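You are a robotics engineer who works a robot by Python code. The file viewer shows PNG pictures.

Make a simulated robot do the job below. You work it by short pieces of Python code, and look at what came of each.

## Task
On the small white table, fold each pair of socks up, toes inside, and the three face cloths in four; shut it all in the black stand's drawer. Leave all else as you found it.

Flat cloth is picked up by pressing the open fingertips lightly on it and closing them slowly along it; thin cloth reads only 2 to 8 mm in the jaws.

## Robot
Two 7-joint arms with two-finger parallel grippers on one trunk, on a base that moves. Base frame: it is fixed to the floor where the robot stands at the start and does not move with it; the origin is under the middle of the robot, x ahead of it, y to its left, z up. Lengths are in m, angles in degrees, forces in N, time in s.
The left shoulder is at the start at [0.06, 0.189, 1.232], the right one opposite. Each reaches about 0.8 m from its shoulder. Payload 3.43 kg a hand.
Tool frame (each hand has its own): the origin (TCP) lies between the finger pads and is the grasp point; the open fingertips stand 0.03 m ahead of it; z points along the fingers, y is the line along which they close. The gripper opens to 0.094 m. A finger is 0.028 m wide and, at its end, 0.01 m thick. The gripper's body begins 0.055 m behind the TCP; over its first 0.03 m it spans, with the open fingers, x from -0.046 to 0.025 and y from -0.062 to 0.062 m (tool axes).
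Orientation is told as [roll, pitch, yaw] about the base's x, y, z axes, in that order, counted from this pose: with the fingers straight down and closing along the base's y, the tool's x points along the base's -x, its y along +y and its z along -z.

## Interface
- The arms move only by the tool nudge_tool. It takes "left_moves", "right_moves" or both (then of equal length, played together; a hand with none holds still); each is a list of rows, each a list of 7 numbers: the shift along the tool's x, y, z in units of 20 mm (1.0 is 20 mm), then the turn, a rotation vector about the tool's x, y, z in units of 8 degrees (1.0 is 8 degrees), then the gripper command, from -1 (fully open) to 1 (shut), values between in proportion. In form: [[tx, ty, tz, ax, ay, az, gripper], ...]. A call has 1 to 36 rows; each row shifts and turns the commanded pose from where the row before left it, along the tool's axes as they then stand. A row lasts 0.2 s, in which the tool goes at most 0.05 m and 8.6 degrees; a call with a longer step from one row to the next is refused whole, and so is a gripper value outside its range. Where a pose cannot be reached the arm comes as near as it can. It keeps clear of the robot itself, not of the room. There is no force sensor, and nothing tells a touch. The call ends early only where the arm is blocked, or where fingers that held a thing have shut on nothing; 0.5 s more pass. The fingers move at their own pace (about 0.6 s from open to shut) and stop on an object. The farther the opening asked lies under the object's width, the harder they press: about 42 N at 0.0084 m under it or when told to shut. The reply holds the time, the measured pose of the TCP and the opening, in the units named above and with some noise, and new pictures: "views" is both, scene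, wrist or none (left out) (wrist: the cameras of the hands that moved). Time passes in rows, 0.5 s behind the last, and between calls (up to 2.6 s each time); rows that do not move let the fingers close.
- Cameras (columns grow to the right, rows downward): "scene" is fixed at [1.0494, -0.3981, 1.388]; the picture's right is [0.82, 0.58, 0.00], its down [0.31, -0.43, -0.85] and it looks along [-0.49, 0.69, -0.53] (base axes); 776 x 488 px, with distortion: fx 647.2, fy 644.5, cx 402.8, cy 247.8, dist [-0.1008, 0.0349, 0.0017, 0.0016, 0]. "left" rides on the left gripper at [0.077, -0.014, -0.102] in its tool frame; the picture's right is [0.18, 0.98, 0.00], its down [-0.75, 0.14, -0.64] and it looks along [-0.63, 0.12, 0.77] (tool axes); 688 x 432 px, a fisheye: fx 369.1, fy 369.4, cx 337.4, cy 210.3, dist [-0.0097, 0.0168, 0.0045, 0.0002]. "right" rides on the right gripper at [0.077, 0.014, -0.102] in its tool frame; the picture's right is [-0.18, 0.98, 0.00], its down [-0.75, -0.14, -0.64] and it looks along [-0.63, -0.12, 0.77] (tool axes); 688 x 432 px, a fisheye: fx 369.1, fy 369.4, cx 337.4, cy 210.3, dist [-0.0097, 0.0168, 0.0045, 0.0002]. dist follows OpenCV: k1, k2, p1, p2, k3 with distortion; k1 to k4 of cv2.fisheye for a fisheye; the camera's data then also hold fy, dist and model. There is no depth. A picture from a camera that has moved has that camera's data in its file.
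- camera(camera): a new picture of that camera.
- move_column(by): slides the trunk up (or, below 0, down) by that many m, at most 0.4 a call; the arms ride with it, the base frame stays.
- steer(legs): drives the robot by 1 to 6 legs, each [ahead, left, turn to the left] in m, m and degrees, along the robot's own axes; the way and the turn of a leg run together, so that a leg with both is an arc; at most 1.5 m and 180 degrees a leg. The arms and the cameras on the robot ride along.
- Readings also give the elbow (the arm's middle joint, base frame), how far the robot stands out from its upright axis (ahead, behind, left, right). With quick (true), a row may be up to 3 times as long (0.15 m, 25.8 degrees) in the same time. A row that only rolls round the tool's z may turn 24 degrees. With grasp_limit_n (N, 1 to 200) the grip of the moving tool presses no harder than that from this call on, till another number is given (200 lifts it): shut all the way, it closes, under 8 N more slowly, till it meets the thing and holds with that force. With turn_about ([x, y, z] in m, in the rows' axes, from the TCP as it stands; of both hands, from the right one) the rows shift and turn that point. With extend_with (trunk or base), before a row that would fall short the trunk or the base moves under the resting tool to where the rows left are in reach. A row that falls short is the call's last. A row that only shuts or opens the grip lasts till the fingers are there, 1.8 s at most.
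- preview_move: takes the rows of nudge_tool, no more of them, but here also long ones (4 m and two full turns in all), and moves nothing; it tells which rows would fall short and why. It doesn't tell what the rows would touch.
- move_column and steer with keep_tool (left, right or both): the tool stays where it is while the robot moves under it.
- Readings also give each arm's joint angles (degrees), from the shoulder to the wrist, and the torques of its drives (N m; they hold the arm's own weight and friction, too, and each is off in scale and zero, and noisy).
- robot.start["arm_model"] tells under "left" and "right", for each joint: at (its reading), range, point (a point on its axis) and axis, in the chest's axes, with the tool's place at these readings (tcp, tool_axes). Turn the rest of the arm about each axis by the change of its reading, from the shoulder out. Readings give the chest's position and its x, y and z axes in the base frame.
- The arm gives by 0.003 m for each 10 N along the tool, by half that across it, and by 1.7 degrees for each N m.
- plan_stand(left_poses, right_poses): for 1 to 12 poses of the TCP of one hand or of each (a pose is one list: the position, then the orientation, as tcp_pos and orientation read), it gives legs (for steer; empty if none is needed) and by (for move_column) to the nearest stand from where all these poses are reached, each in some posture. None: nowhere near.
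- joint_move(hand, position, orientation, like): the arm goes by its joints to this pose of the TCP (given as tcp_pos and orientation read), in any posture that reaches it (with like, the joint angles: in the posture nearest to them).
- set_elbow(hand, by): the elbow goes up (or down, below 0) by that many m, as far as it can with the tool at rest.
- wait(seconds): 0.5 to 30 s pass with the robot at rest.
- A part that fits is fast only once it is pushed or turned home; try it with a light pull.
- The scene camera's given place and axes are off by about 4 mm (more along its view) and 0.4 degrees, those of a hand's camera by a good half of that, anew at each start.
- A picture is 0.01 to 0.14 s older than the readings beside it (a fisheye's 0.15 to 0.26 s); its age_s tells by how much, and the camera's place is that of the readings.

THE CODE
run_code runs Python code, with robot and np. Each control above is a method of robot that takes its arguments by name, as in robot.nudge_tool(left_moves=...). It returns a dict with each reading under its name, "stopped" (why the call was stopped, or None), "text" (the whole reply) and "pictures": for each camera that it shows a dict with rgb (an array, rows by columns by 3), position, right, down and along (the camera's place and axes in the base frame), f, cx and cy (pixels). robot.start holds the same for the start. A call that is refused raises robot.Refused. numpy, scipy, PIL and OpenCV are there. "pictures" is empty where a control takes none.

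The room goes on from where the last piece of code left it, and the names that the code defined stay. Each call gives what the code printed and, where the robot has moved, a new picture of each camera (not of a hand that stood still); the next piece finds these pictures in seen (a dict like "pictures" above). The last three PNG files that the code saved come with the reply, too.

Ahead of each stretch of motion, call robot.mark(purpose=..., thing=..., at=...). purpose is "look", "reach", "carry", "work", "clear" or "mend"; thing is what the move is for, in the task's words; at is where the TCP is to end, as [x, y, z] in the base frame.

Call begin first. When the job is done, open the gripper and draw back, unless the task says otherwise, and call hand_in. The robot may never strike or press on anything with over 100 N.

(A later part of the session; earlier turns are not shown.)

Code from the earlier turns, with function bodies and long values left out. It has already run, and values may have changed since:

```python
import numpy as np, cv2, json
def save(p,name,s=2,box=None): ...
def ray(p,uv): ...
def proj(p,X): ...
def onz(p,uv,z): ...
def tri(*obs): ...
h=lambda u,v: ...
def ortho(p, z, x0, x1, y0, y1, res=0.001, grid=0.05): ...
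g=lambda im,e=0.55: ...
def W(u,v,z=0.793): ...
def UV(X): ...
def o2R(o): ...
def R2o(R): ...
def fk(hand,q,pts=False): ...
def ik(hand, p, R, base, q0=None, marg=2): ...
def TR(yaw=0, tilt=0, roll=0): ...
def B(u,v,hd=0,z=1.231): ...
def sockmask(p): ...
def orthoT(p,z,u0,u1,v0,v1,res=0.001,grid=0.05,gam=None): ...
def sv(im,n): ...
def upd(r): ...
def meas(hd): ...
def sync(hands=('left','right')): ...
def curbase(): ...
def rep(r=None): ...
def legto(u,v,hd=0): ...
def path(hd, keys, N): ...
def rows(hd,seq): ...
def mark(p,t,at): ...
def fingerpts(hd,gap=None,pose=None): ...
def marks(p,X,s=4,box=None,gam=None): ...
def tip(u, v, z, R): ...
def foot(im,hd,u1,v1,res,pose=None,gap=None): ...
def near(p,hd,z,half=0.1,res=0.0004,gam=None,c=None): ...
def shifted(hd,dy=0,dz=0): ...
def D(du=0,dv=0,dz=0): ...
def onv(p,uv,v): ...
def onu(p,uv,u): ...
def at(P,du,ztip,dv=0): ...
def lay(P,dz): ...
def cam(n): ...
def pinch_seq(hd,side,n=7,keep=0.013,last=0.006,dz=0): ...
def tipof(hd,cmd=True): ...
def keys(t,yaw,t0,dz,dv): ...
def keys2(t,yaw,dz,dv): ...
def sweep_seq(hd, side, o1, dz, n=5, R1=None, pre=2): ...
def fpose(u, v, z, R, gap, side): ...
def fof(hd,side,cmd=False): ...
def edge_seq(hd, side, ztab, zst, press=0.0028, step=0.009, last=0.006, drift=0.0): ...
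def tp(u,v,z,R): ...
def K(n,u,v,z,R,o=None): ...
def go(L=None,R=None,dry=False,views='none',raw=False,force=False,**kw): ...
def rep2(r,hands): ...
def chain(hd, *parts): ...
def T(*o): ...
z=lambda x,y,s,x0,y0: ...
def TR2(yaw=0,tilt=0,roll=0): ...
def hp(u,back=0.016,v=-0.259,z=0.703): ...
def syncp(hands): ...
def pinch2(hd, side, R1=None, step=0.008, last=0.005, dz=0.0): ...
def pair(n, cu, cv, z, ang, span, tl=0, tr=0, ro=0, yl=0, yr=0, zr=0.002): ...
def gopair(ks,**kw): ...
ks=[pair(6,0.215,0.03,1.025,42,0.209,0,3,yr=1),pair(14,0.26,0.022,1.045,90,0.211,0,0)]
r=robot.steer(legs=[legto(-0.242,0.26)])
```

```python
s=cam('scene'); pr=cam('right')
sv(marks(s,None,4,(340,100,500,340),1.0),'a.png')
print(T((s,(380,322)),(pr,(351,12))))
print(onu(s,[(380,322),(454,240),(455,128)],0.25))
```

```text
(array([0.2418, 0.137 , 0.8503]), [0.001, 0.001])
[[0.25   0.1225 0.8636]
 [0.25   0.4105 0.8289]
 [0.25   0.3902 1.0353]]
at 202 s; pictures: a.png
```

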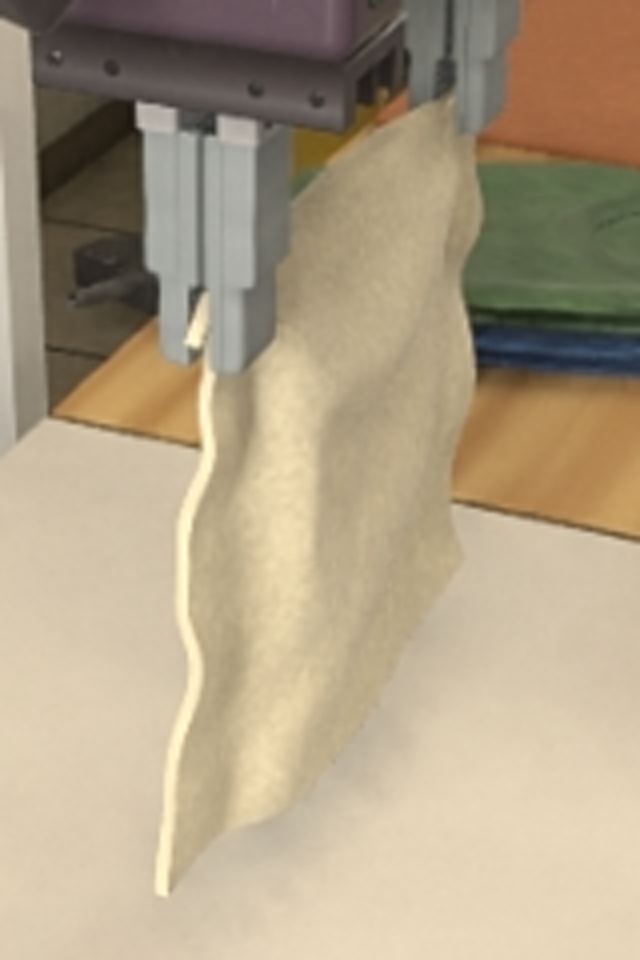

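```python
cv_=0.265
ks=[pair(3,0.30,cv_,1.03,90,0.211),pair(6,0.288,cv_,0.998,90,0.211),pair(10,0.215,cv_,0.952,90,0.211),pair(14,0.135,cv_,0.90,90,0.211),pair(18,0.092,cv_,0.872,90,0.211)]
mark('work','lay the beige face cloth out',W(0.092,0.16,0.90))
r=gopair(ks)
s=cam('scene'); sv(orthoT(s,0.796,0.0,0.36,0.05,0.48,res=0.0005,grid=0.02,gam=1.3),'a.png')
```

```text
left tip [0.0919 0.37   0.8725] err [-0.1 -0.5  0.5] 0.3 gap 0.0063 q [-17, 50, 19, 117, 0, -6, 107] tq [-0.34, -12.29, -3.15, -0.57] cz 1.253
right tip [0.0916 0.1594 0.8739] err [-0.4 -0.1 -0.1] 0.0 gap 0.0048 q [-17, 50, 18, 119, 0, -7, -73] tq [-0.29, -11.35, -6.62, -0.09] cz 1.253
at 206 s; pictures: scene, right, left, a.png
```

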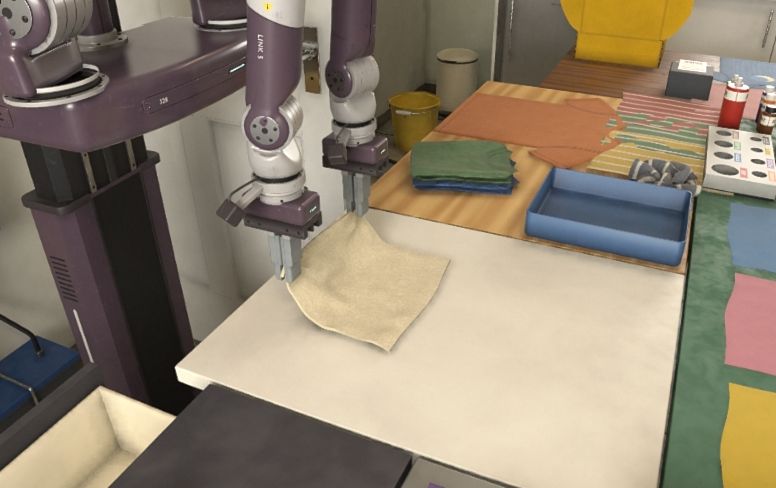

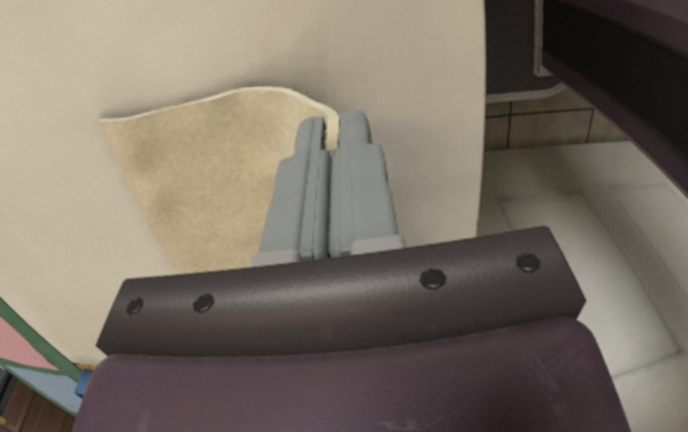

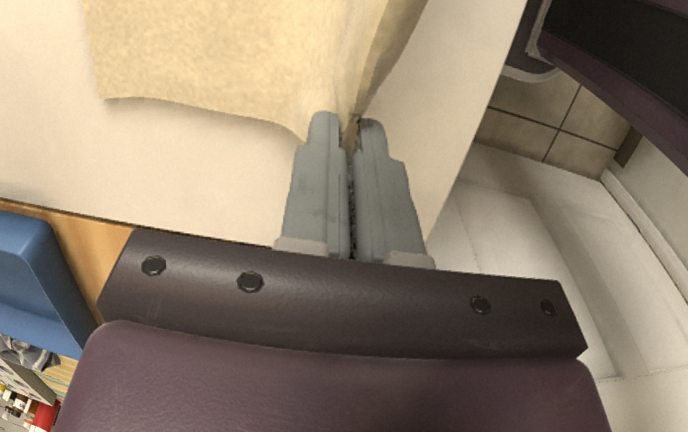

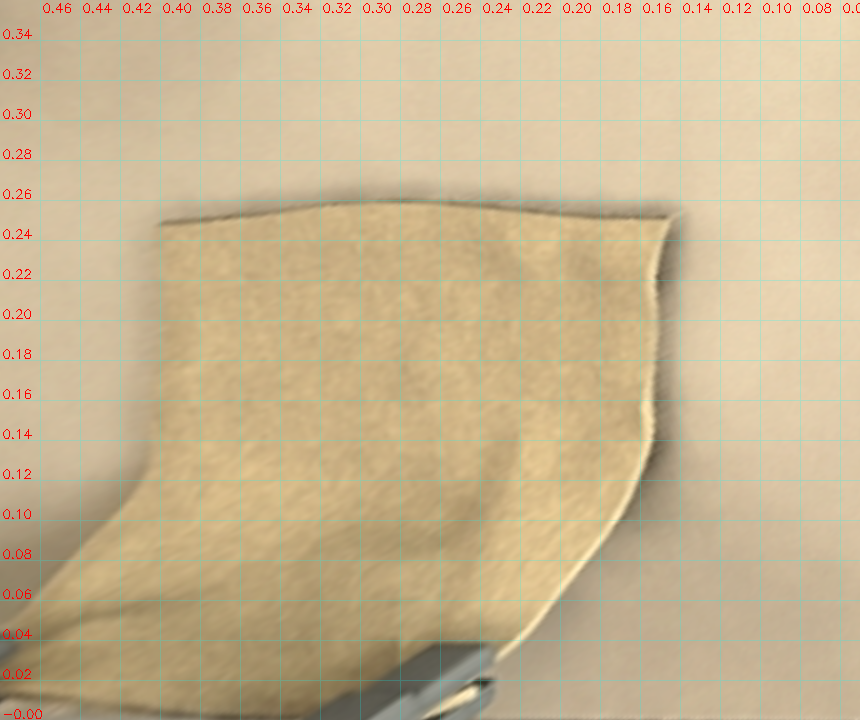

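```python
print(UV(onz(seen['left'],[(105,99),(86,20),(200,108)],0.801)),UV(onz(seen['right'],[(100,120),(170,262),(200,98)],0.804)))
cv_=0.267
ks=[pair(4,0.135,cv_,0.888,90,0.211,ro=5),pair(8,0.188,cv_,0.862,90,0.211,ro=12),pair(12,0.210,cv_,0.822,90,0.211,ro=18)]
mark('work','fold the beige face cloth in half',W(0.21,0.16,0.85))
r=gopair(ks)
sv(marks(cam('scene'),None,5,(290,200,490,370),1.2),'a.png')
```

```text
[[0.2445 0.393  0.801 ]
 [0.2534 0.339  0.801 ]
 [0.1748 0.3939 0.801 ]] [[0.2542 0.1398 0.804 ]
 [0.2658 0.2808 0.804 ]
 [0.1746 0.1463 0.804 ]]
Traceback (most recent call last):
  File "code79", line 6, in <module>
    r=gopair(ks)
  File "code74", line 6, in gopair
    def gopair(ks,**kw): return go(L=[k[0] for k in ks],R=[k[1] for k in ks],**kw)
                                ~~^^^^^^^^^^^^^^^^^^^^^^^^^^^^^^^^^^^^^^^^^^^^^^^^
  File "code27", line 15, in go
    if 'every row is in reach' not in t and not force: raise RuntimeError('NOT MOVED: '+t[:700])
                                                       ^^^^^^^^^^^^^^^^^^^^^^^^^^^^^^^^^^^^^^^^^
RuntimeError: NOT MOVED: left hand would fall short: row 2 (row 2: the arm can't take that pose from this posture; short by 0.007 m and 1.0 degrees; another posture of the arm reaches the last pose; with extend_with the robot looks for a place from which the rows are in reach)
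at 206 s; pictures: scene
```

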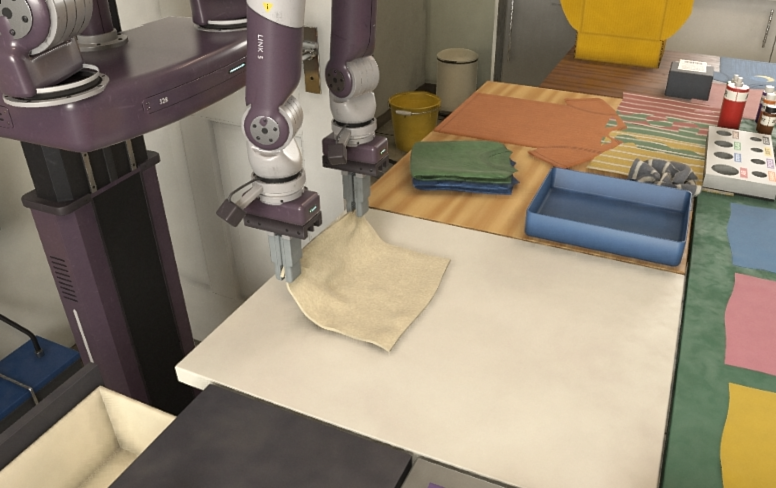

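```python
ks=[pair(4,0.135,cv_,0.888,90,0.211,ro=0),pair(8,0.188,cv_,0.862,90,0.211,ro=9),pair(12,0.210,cv_,0.822,90,0.211,ro=18)]
r=gopair(ks)
sv(marks(cam('scene'),None,5,(290,200,490,370),1.2),'a.png')
```

```text
left tip [0.2094 0.3725 0.8221] err [-0.7 -0.1  0.1] 0.2 gap 0.0063 q [-10, 79, 2, 72, 4, 44, 96] tq [-0.83, -16.94, -4.75, -2.96] cz 1.2532
right tip [0.2099 0.1613 0.8241] err [-0.2 -0.1  0.1] 0.2 gap 0.0048 q [-10, 79, 1, 73, 4, 44, -83] tq [-0.94, -14.63, -9.09, -2.94] cz 1.2532
at 208 s; pictures: scene, right, left, a.png
```

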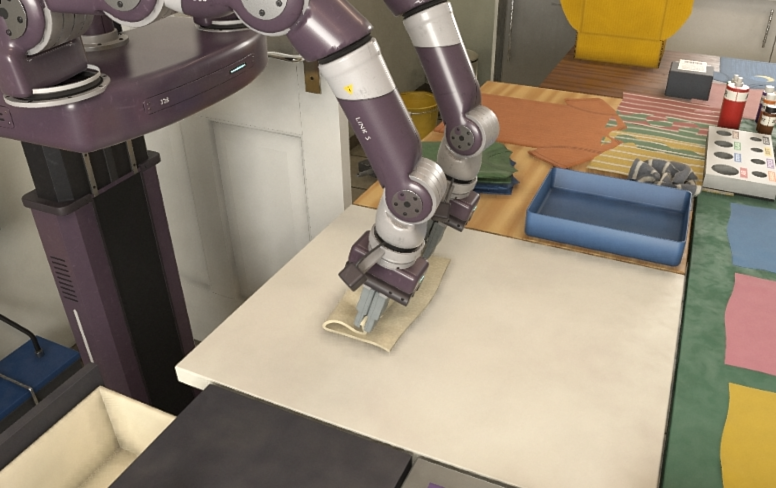

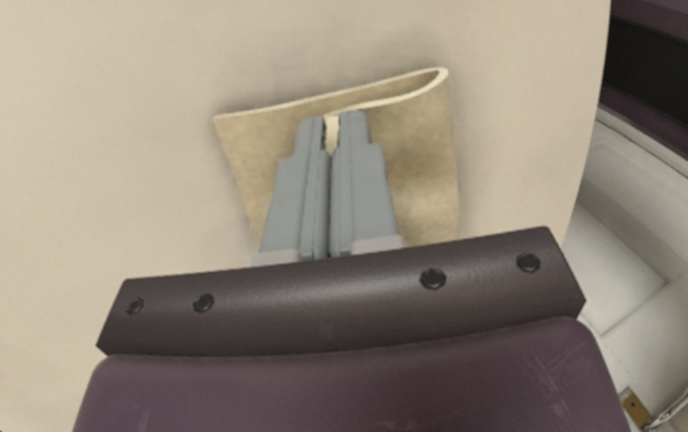

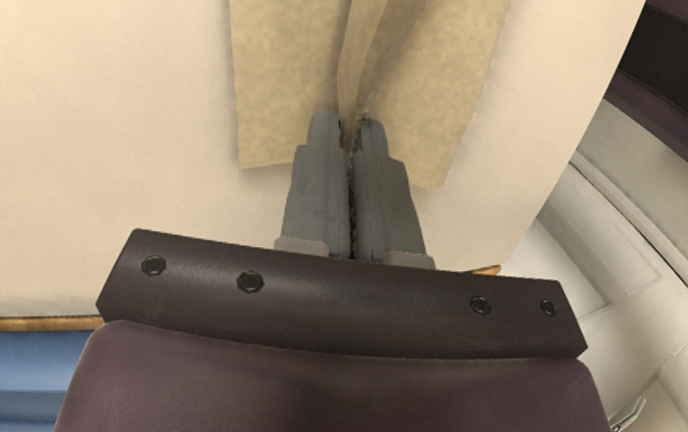

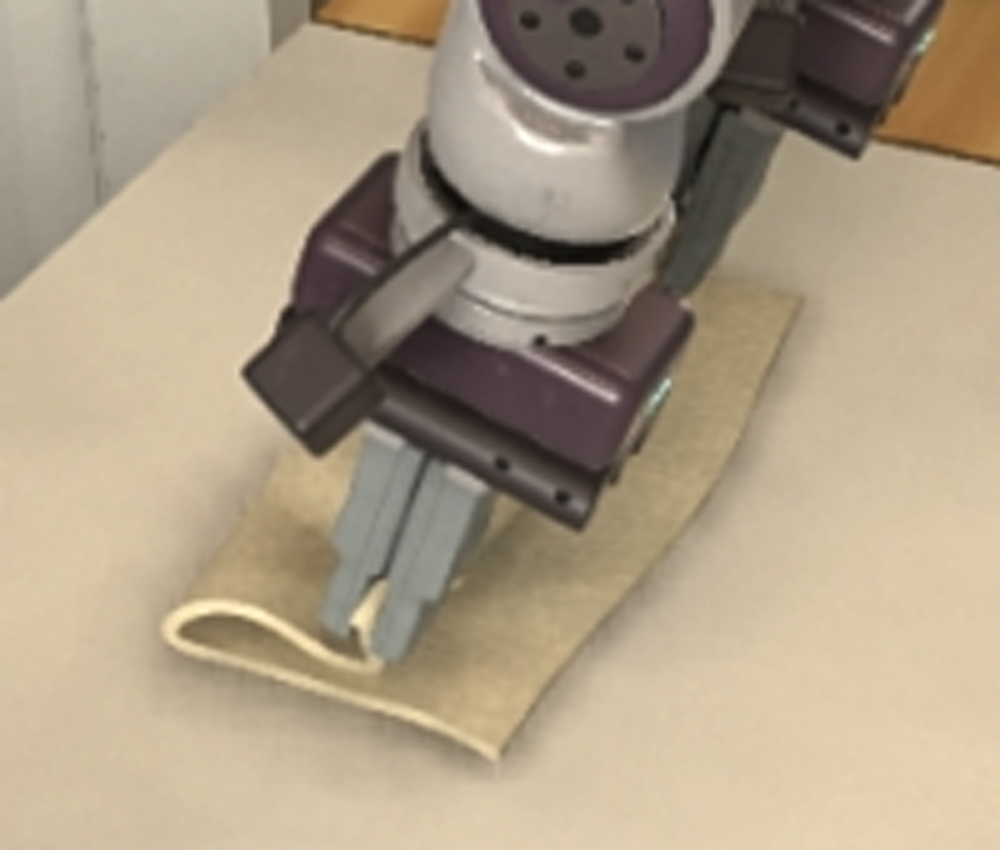

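```python
RF=TR(90,0,18)
def KF(n,u,v,z,R,o,side): return (n,fpose(u,v,z,R,max(o,0.005),side),R,o)
fl,fr=fof('left',1,True),fof('right',1,True); print(fl,fr)
mark('clear','beige face cloth',W(0.24,0.16,0.89))
KL=[KF(1,0.209,0.374,0.823,RF,0.0,1),KF(4,0.212,0.374,0.830,RF,0.05,1),KF(8,0.225,0.376,0.868,TR(90,0,10),0.056,1)]
KR=[KF(1,0.214,0.161,0.825,RF,0.0,1),KF(4,0.217,0.161,0.832,RF,0.05,1),KF(8,0.230,0.158,0.87,TR(90,0,10),0.056,1)]
r=go(L=KL,R=KR)
sv(marks(cam('scene'),None,5,(290,200,490,370),1.2),'a.png')
```

```text
[0.21   0.3725 0.822 ] [0.21   0.1615 0.824 ]
left tip [0.2514 0.376  0.8629] err [-1.1  0.  -0.3] 0.4 gap 0.0546 q [-10, 72, 2, 75, 2, 41, 98] tq [-1.06, -16.59, -5.6, -4.16] cz 1.253
right tip [0.257  0.1576 0.8649] err [-0.6 -0.4 -0.3] 0.0 gap 0.0561 q [-9, 73, 0, 75, 2, 41, -82] tq [-0.87, -14.66, -9.79, -3.95] cz 1.253
at 211 s; pictures: scene, right, left, a.png
```

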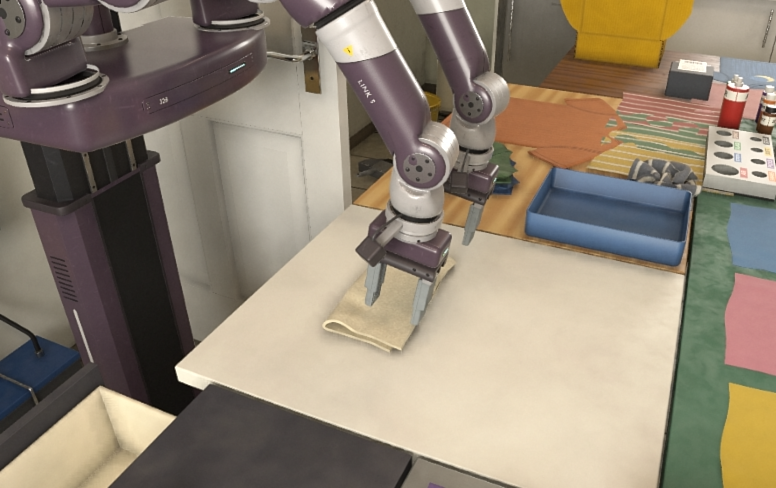

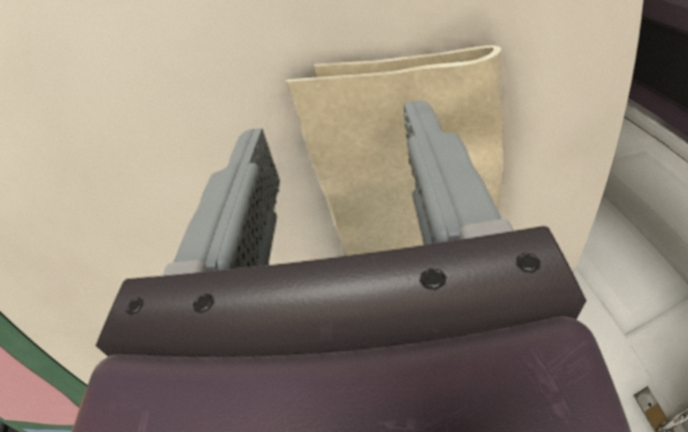

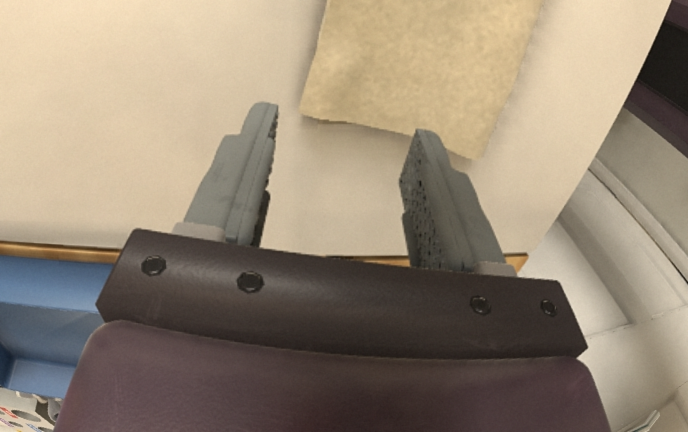

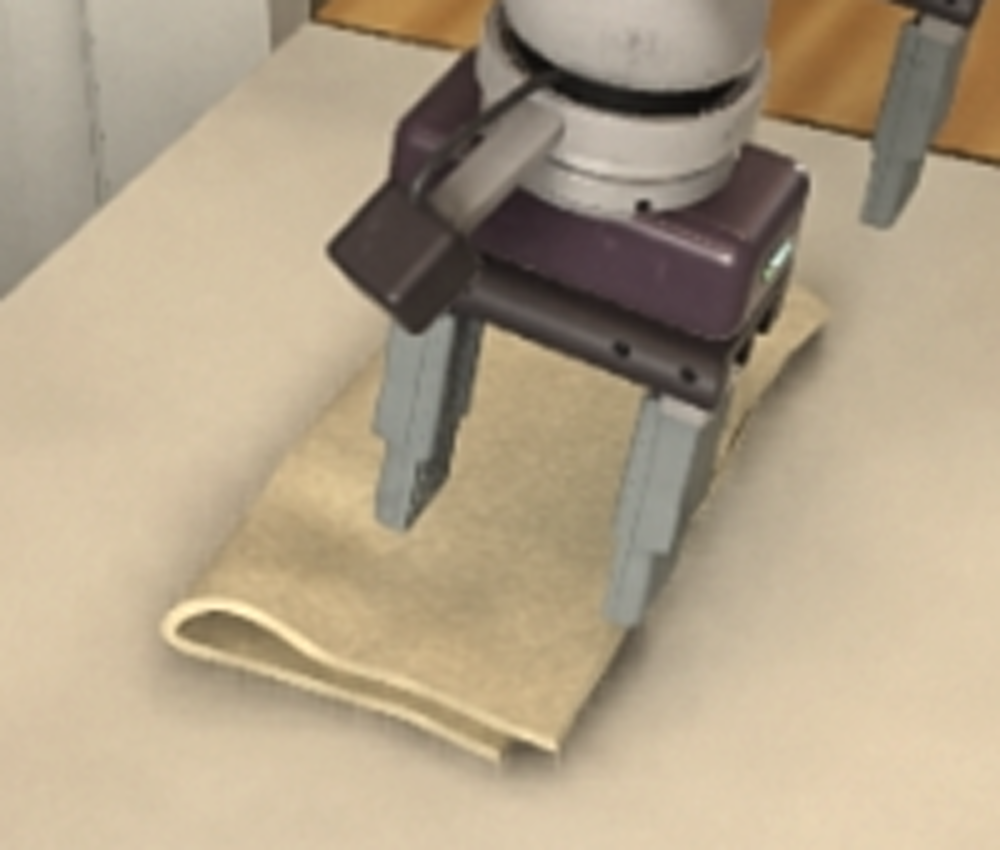

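```python
print('L',UV(onz(seen['left'],[(300,114),(477,159),(390,128)],0.806)),'R',UV(onz(seen['right'],[(287,81),(314,65),(499,48),(410,68)],0.808)))
Rg=TR(0,0,-4)
mark('reach','left edge of the beige face cloth',fpose(0.198,0.345,0.805,Rg,0.058,-1))
KL=[K(3,0.24,0.41,0.90,TR(78,0,5),0.056),K(12,0.16,0.57,0.96,TR(20),0.056)]
KR=[K(3,0.25,0.17,0.885,TR(78,0,6),0.056),K(10,0.215,0.29,0.885,TR(30,0,0),0.058),(16,fpose(0.198,0.345,0.84,Rg,0.058,-1),Rg,0.058)]
r=go(L=KL,R=KR)
sv(near(cam('right'),'right',0.807,0.1,0.0003,gam=1.3),'a.png')
sv(orthoT(cam('scene'),0.80,0.06,0.34,0.08,0.46,res=0.0005,grid=0.02,gam=1.3),'b.png')
```

```text
L [[0.2613 0.3882 0.806 ]
 [0.1359 0.407  0.806 ]
 [0.2068 0.3918 0.806 ]] R [[0.2714 0.1415 0.808 ]
 [0.2555 0.1365 0.808 ]
 [0.1451 0.1459 0.808 ]
 [0.2036 0.1497 0.808 ]]
left_moves 16 max step 0.0284 8.7
Traceback (most recent call last):
  File "code82", line 7, in <module>
    r=go(L=KL,R=KR)
  File "code27", line 17, in go
    r=robot.nudge_tool(**A,**kw); upd(r)
Refused: row 7 steps farther than a row can; nothing moved
at 211 s; pictures: scene
```

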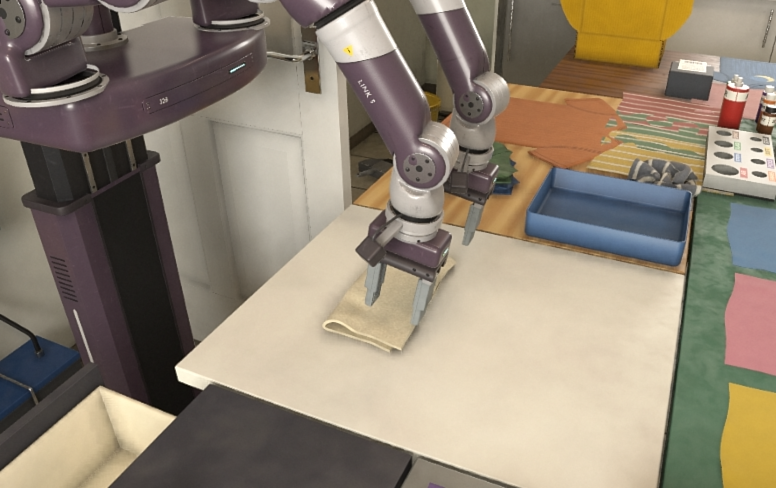

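```python
_go2=go
def go(L=None,R=None,raw=False,**kw):
    if not raw:
        for f in (1,1.1,1.2,1.35,1.5,1.75,2):
            sc=lambda ks:[(int(round(k[0]*f)),)+tuple(k[1:]) for k in ks] if ks else None
            L2,R2=sc(L),sc(R); K_={k:v for k,v in(('left',L2),('right',R2)) if v}; N=max(v[-1][0] for v in K_.values()); ok=True
            for hd,v in K_.items():
                a=np.array(rows(hd,path(hd,v,N)))
                if np.linalg.norm(a[:,:3],axis=1).max()*0.02>0.048 or np.linalg.norm(a[:,3:6],axis=1).max()*8>8.4: ok=False
            if ok: break
        L,R=L2,R2
    return _go2(L=L,R=R,raw=raw,**kw)
r=go(L=KL,R=KR)
sv(near(cam('right'),'right',0.807,0.1,0.0003,gam=1.3),'a.png')
sv(orthoT(cam('scene'),0.80,0.06,0.34,0.08,0.46,res=0.0005,grid=0.02,gam=1.3),'b.png')
```

```text
left tip [0.1594 0.5709 0.96  ] err [-0.4  0.9  0. ] 0.2 gap 0.0546 q [18, 40, 12, 111, 0, 17, 2] tq [-0.61, -12.69, -4.02, -3.22] cz 1.253
right tip [0.1978 0.3747 0.8378] err [-0.2  0.8 -0.2] 0.2 gap 0.059 q [-39, 77, 2, 69, -5, 35, 44] tq [-0.34, -15.87, -9.57, -3.67] cz 1.253
at 215 s; pictures: scene, right, left, a.png, b.png
```

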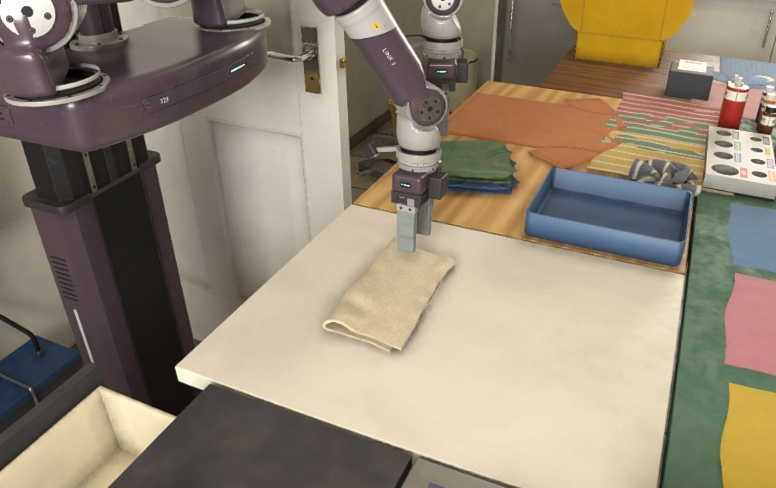

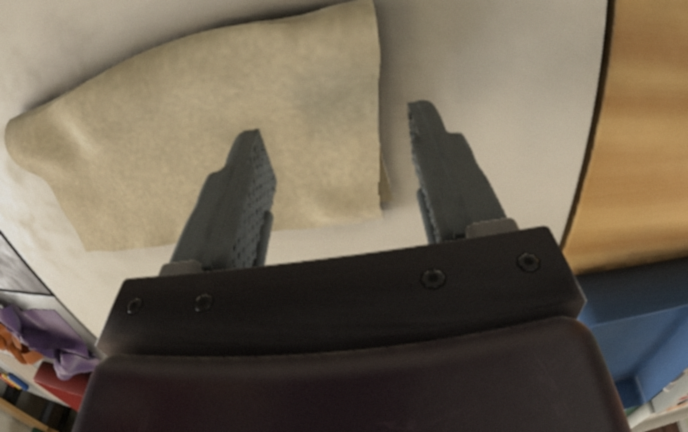

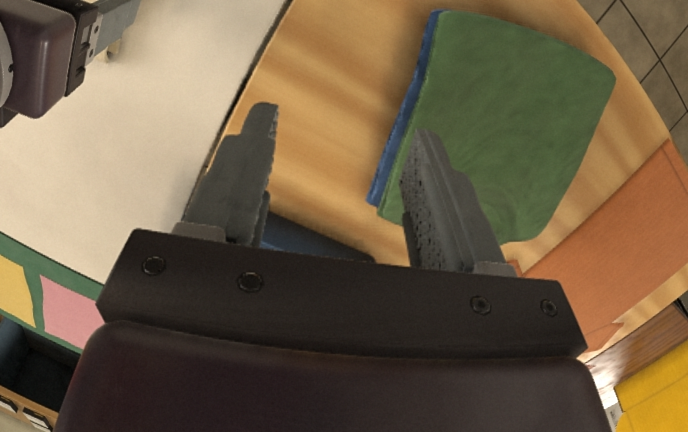

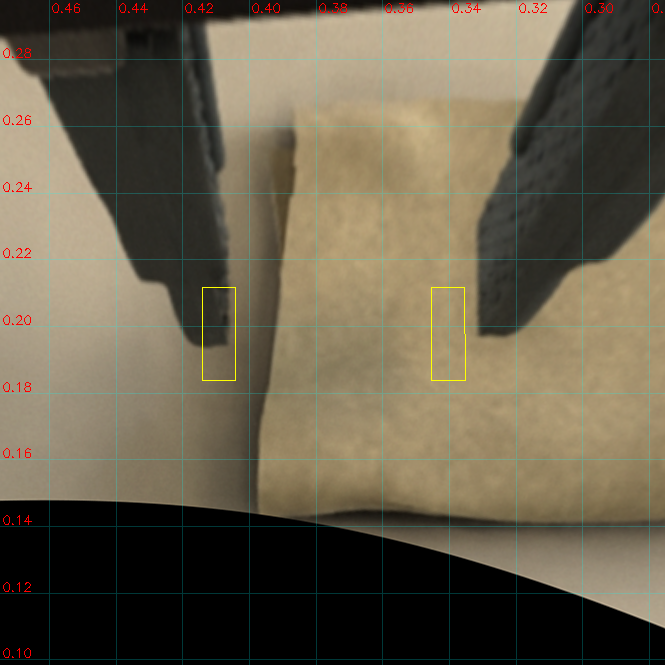

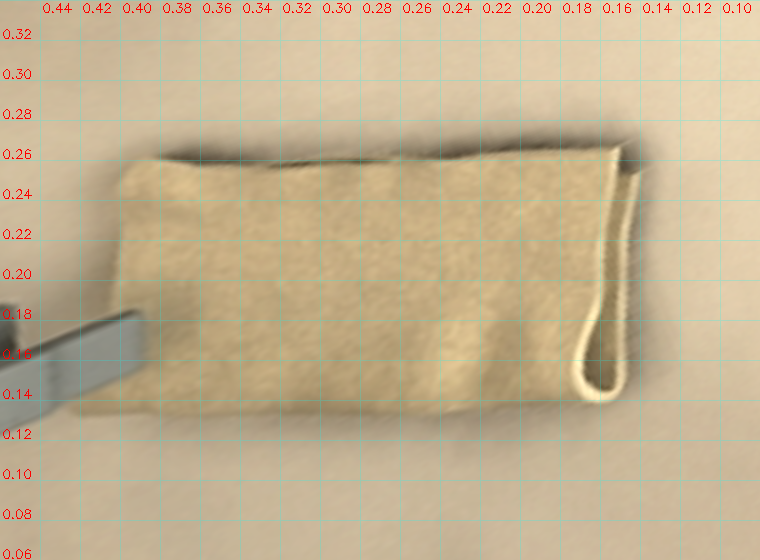

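```python
syncp(['right'])
Rg=TR(0,0,-4.5); f=(0.203,0.341)
sq=chain('right',[(3,fpose(*f,0.815,Rg,0.058,-1),Rg,0.058),(5,fpose(*f,0.805,Rg,0.058,-1),Rg,None),(6,None,None,None)],lambda:edge_seq('right',-1,0.8025,0.8073,step=0.008,last=0.011))
mark('work','left edge of the beige face cloth',sq[-1][0])
r=go(R=sq,raw=True)
sv(marks(cam('scene'),None,5,(290,200,490,370),1.2),'a.png')
```

```text
right tip [0.2038 0.3478 0.8074] err [0.7 1.4 3.4] 0.4 gap 0.0086 q [-37, 81, 3, 67, -7, 32, 44] tq [0.33, -11.32, -6.93, -2.15] cz 1.2528
at 218 s; pictures: scene, right, a.png
```

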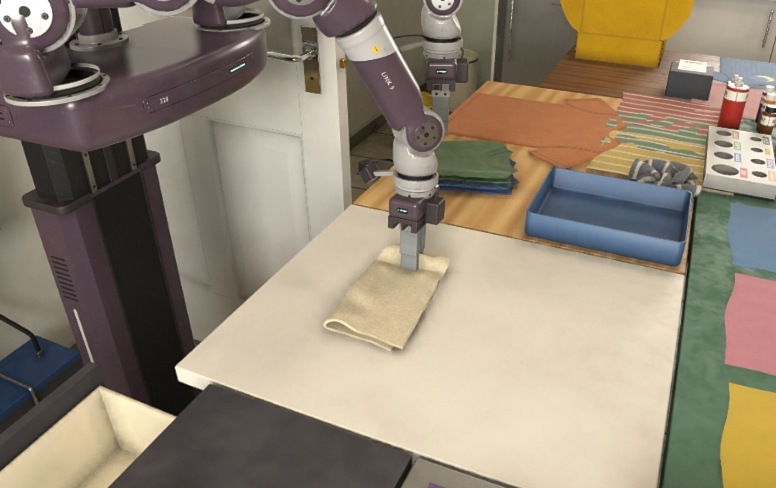

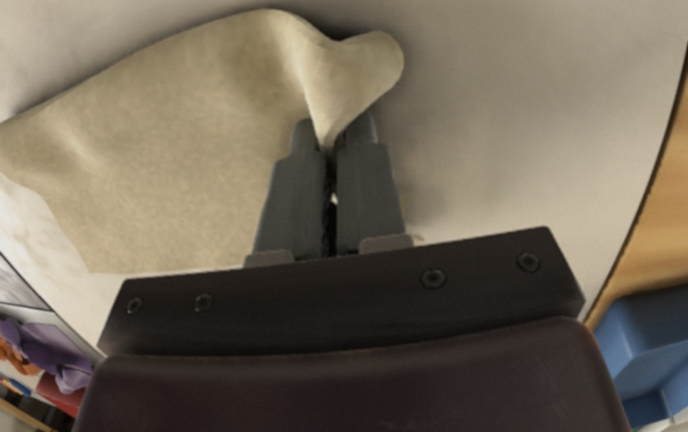

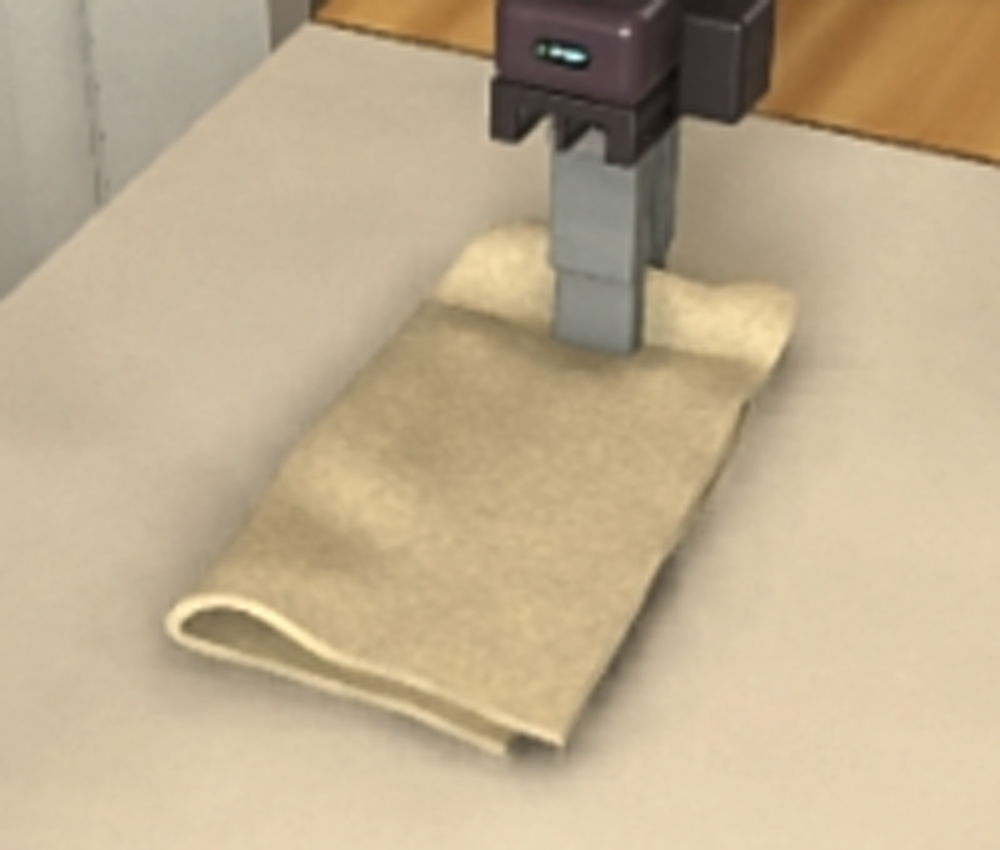

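```python
KR=[K(3,0.203,0.336,0.842,TR(0,0,0),0),K(6,0.203,0.288,0.878,TR(0,0,10),0),K(9,0.203,0.230,0.868,TR(0,0,22),0),K(13,0.203,0.202,0.832,TR(0,0,32),0)]
mark('work','fold the beige face cloth in four',KR[-1][1])
r=go(R=KR)
sv(marks(cam('scene'),None,5,(290,220,490,370),1.2),'a.png')
sv(near(cam('right'),'right',0.81,0.1,0.0003,gam=1.2),'b.png')
```

```text
right tip [0.2037 0.201  0.8324] err [ 0.6 -0.9  0.4] 0.3 gap 0.008 q [0, 61, 31, 77, 73, 34, -70] tq [-0.3, -13.24, -8.18, -2.3] cz 1.2538
at 221 s; pictures: scene, right, a.png, b.png
```

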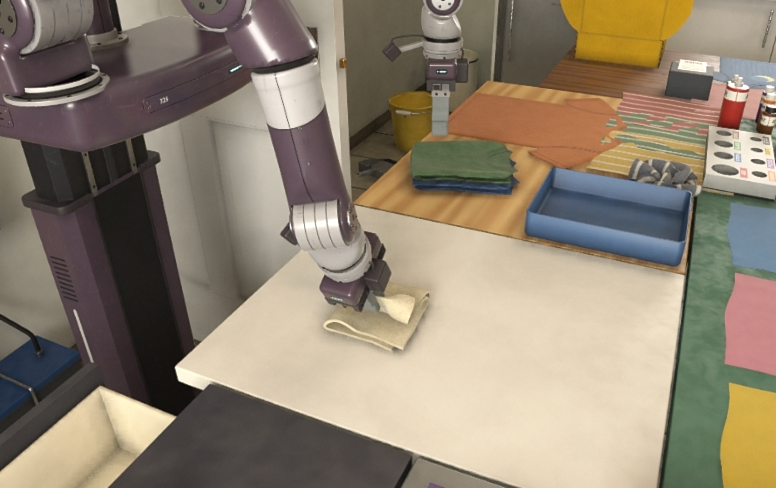

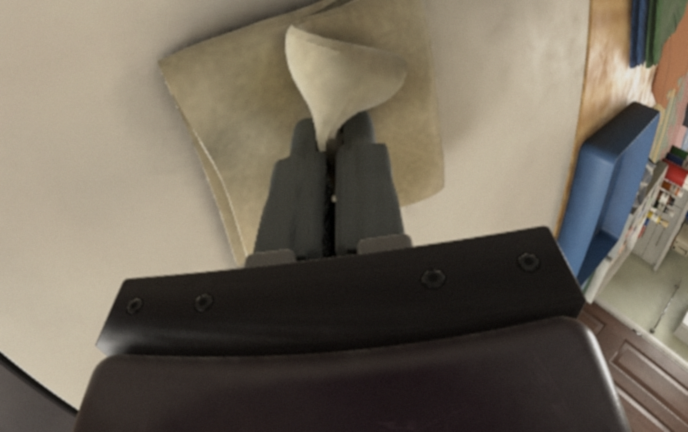

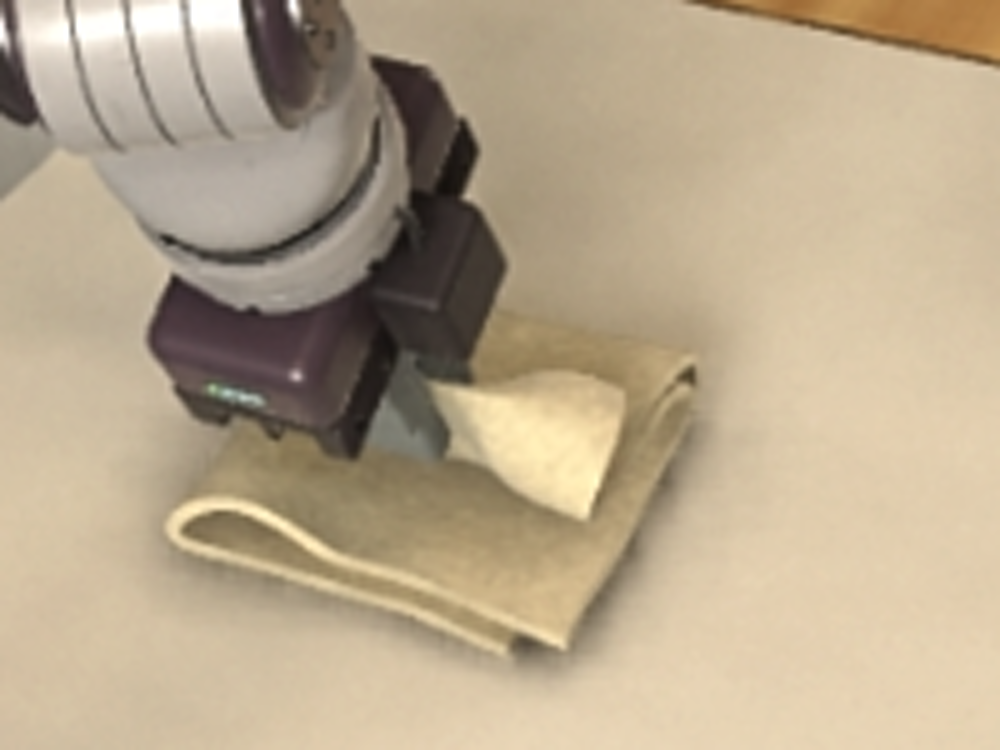

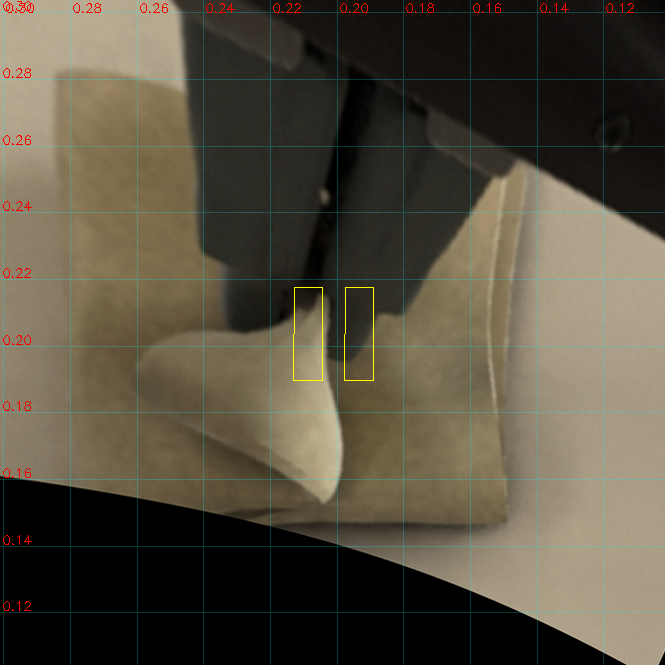

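```python
print(fof('right',1,True))
mark('clear','beige face cloth',W(0.2,0.15,0.89))
KR=[KF(1,0.203,0.203,0.833,TR(0,0,32),0.0,1),KF(4,0.203,0.201,0.842,TR(0,0,28),0.046,1),KF(8,0.203,0.185,0.875,TR(0,0,15),0.07,1)]
r=go(R=KR)
sv(marks(cam('scene'),None,5,(290,220,490,370),1.2),'a.png')
sv(near(cam('right'),'right',0.815,0.11,0.0003,gam=1.2,c=(0.2,0.2)),'b.png')
```

```text
[0.203 0.202 0.832]
right tip [0.2024 0.1505 0.8657] err [-0.8 -0.7 -0.1] 0.3 gap 0.0703 q [-2, 53, 24, 90, 54, 19, -50] tq [-0.42, -12.57, -8.02, -2.72] cz 1.2538
at 224 s; pictures: scene, right, a.png, b.png
```

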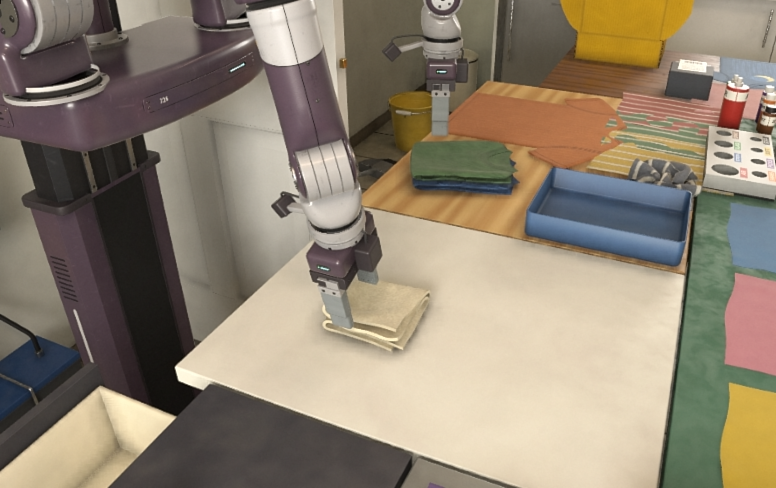

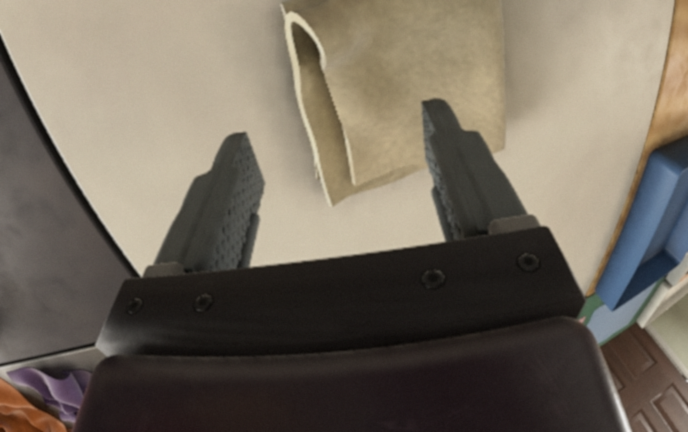

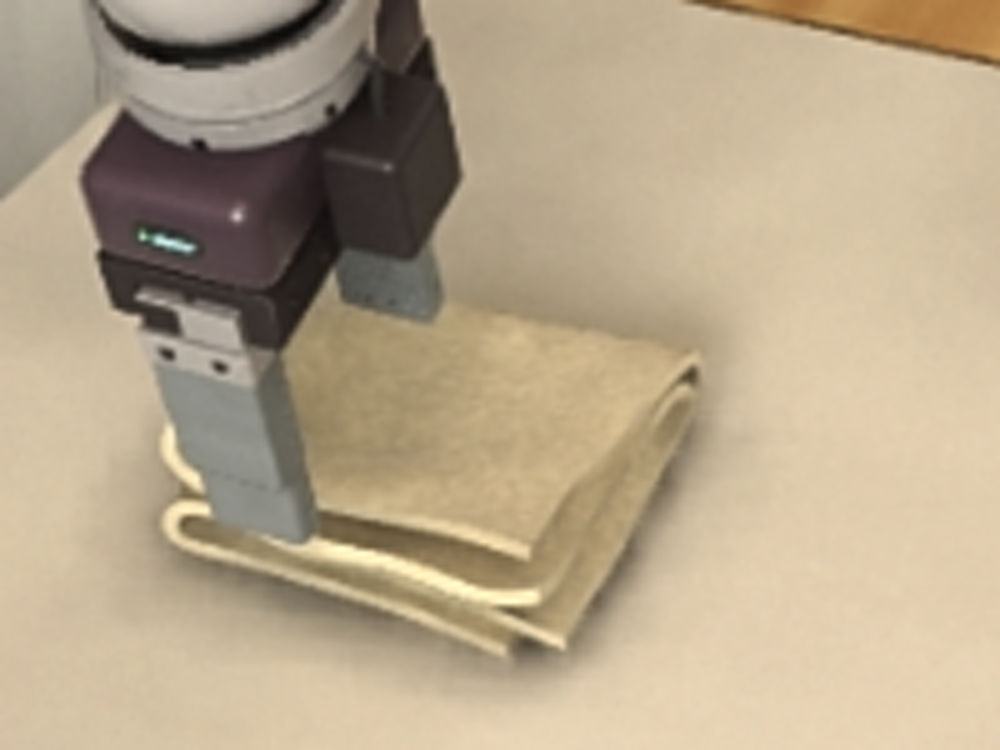

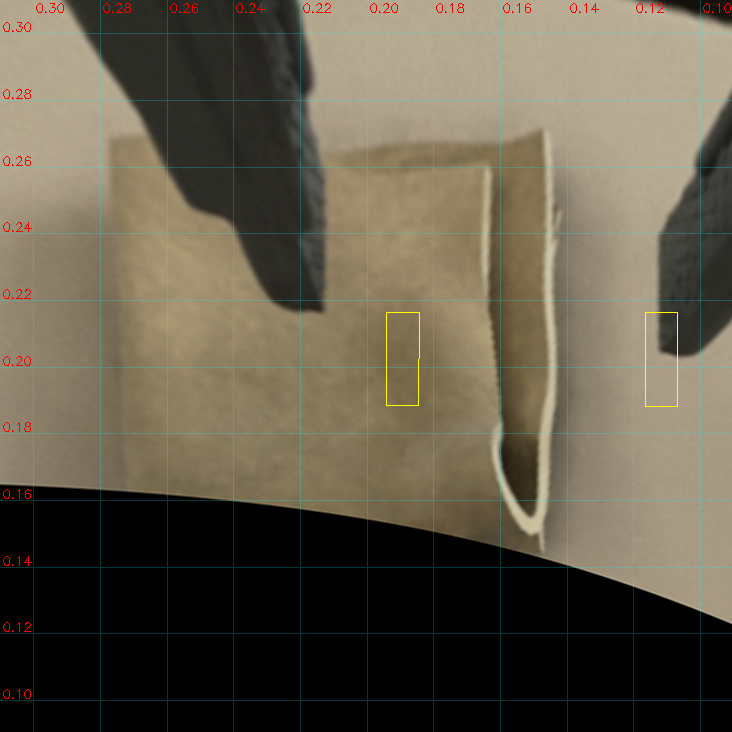

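```python
syncp(['right'])
Rg=TR(0,0,5.5); f=(0.207,0.232)
mark('reach','folded beige face cloth',fpose(*f,0.81,Rg,0.094,1))
r=go(R=[(4,fpose(0.207,0.230,0.855,Rg,0.094,1),Rg,0.094),(7,fpose(*f,0.82,Rg,0.094,1),Rg,None),(9,fpose(*f,0.8098,Rg,0.094,1),Rg,None)])
print(fof('right',1),fof('right',-1))
sv(marks(cam('scene'),None,5,(290,220,490,370),1.2),'a.png')
```

```text
right tip [0.2074 0.1859 0.8086] err [0.5 0.5 3.2] 0.4 gap 0.0941 q [-12, 69, 12, 88, 30, 12, -17] tq [-0.24, -11.8, -7.18, -2.8] cz 1.2542
[0.2073     0.2327     0.81337906] [0.2075     0.1391     0.80367906]
at 226 s; pictures: scene, right, a.png
```

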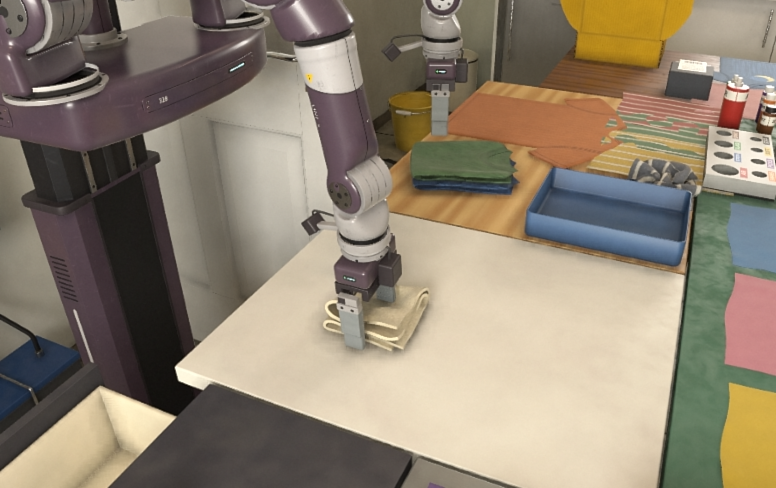

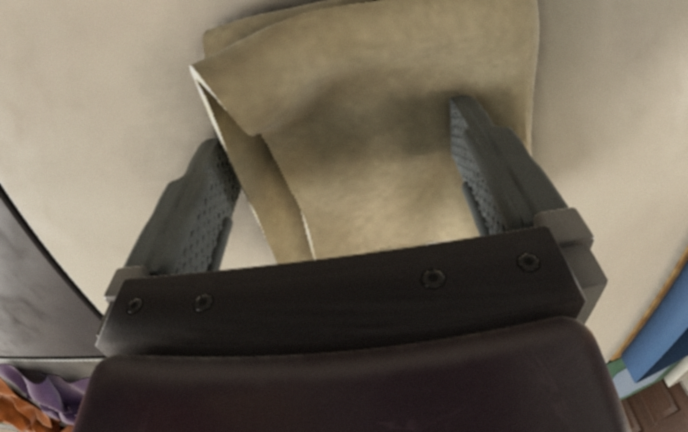

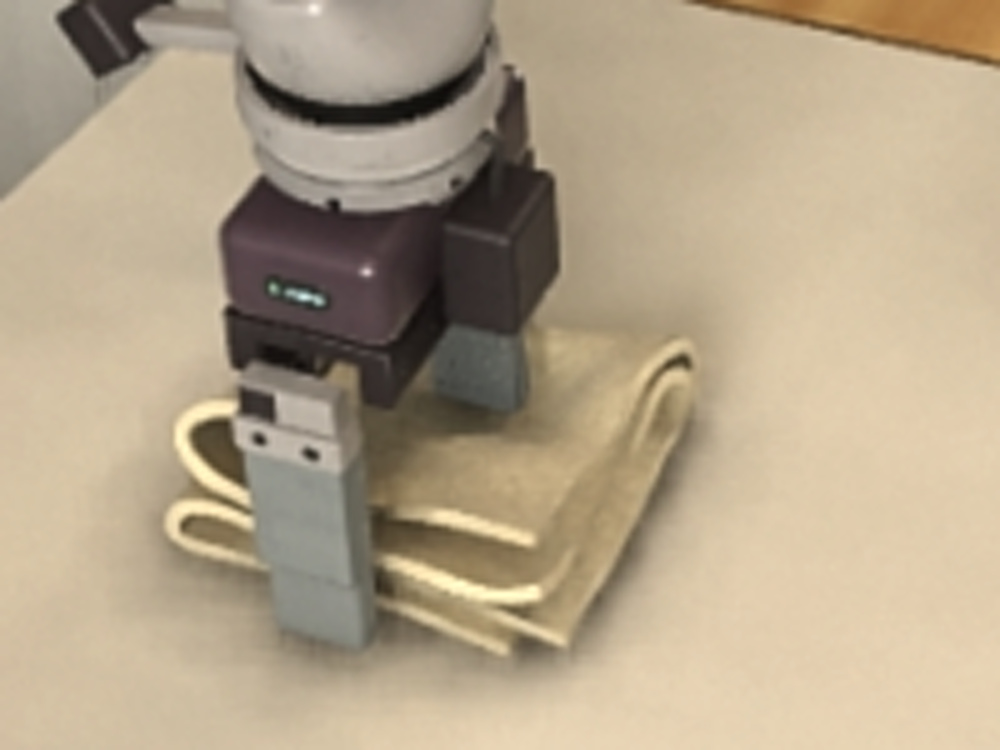

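```python
def arch_seq(hd,u,vtop,ztop,yaw=0):
    seq=[]
    for o,og,ro,dz in((0.082,0.090,6.3,0),(0.070,0.080,7.3,0),(0.058,0.070,8.5,0.0003),(0.05,0.060,9.5,0.0006),(0.042,0,10.5,0.001),(0.034,0,11,0.001),(0.03,0,11,0.001),(0.03,0,11,0.001)):
        R=TR(yaw,0,ro); d=(0.094-o)/2*0.6
        seq.append((fpose(u+d*np.sin(np.radians(yaw)),vtop-d*np.cos(np.radians(yaw)),ztop+dz,R,o,1),R,og))
    return seq
r=go(R=arch_seq('right',0.207,0.232,0.8108),raw=True,grasp_limit_n=8)
sv(marks(cam('scene'),None,5,(290,220,490,370),1.2),'a.png')
```

```text
right tip [0.2068 0.1984 0.81  ] err [-0.2  0.1  1. ] 0.2 gap 0.0609 q [-11, 65, 21, 82, 49, 15, -37] tq [-1.03, -11.91, -7.16, -1.24] cz 1.254
at 229 s; pictures: scene, right, a.png
```

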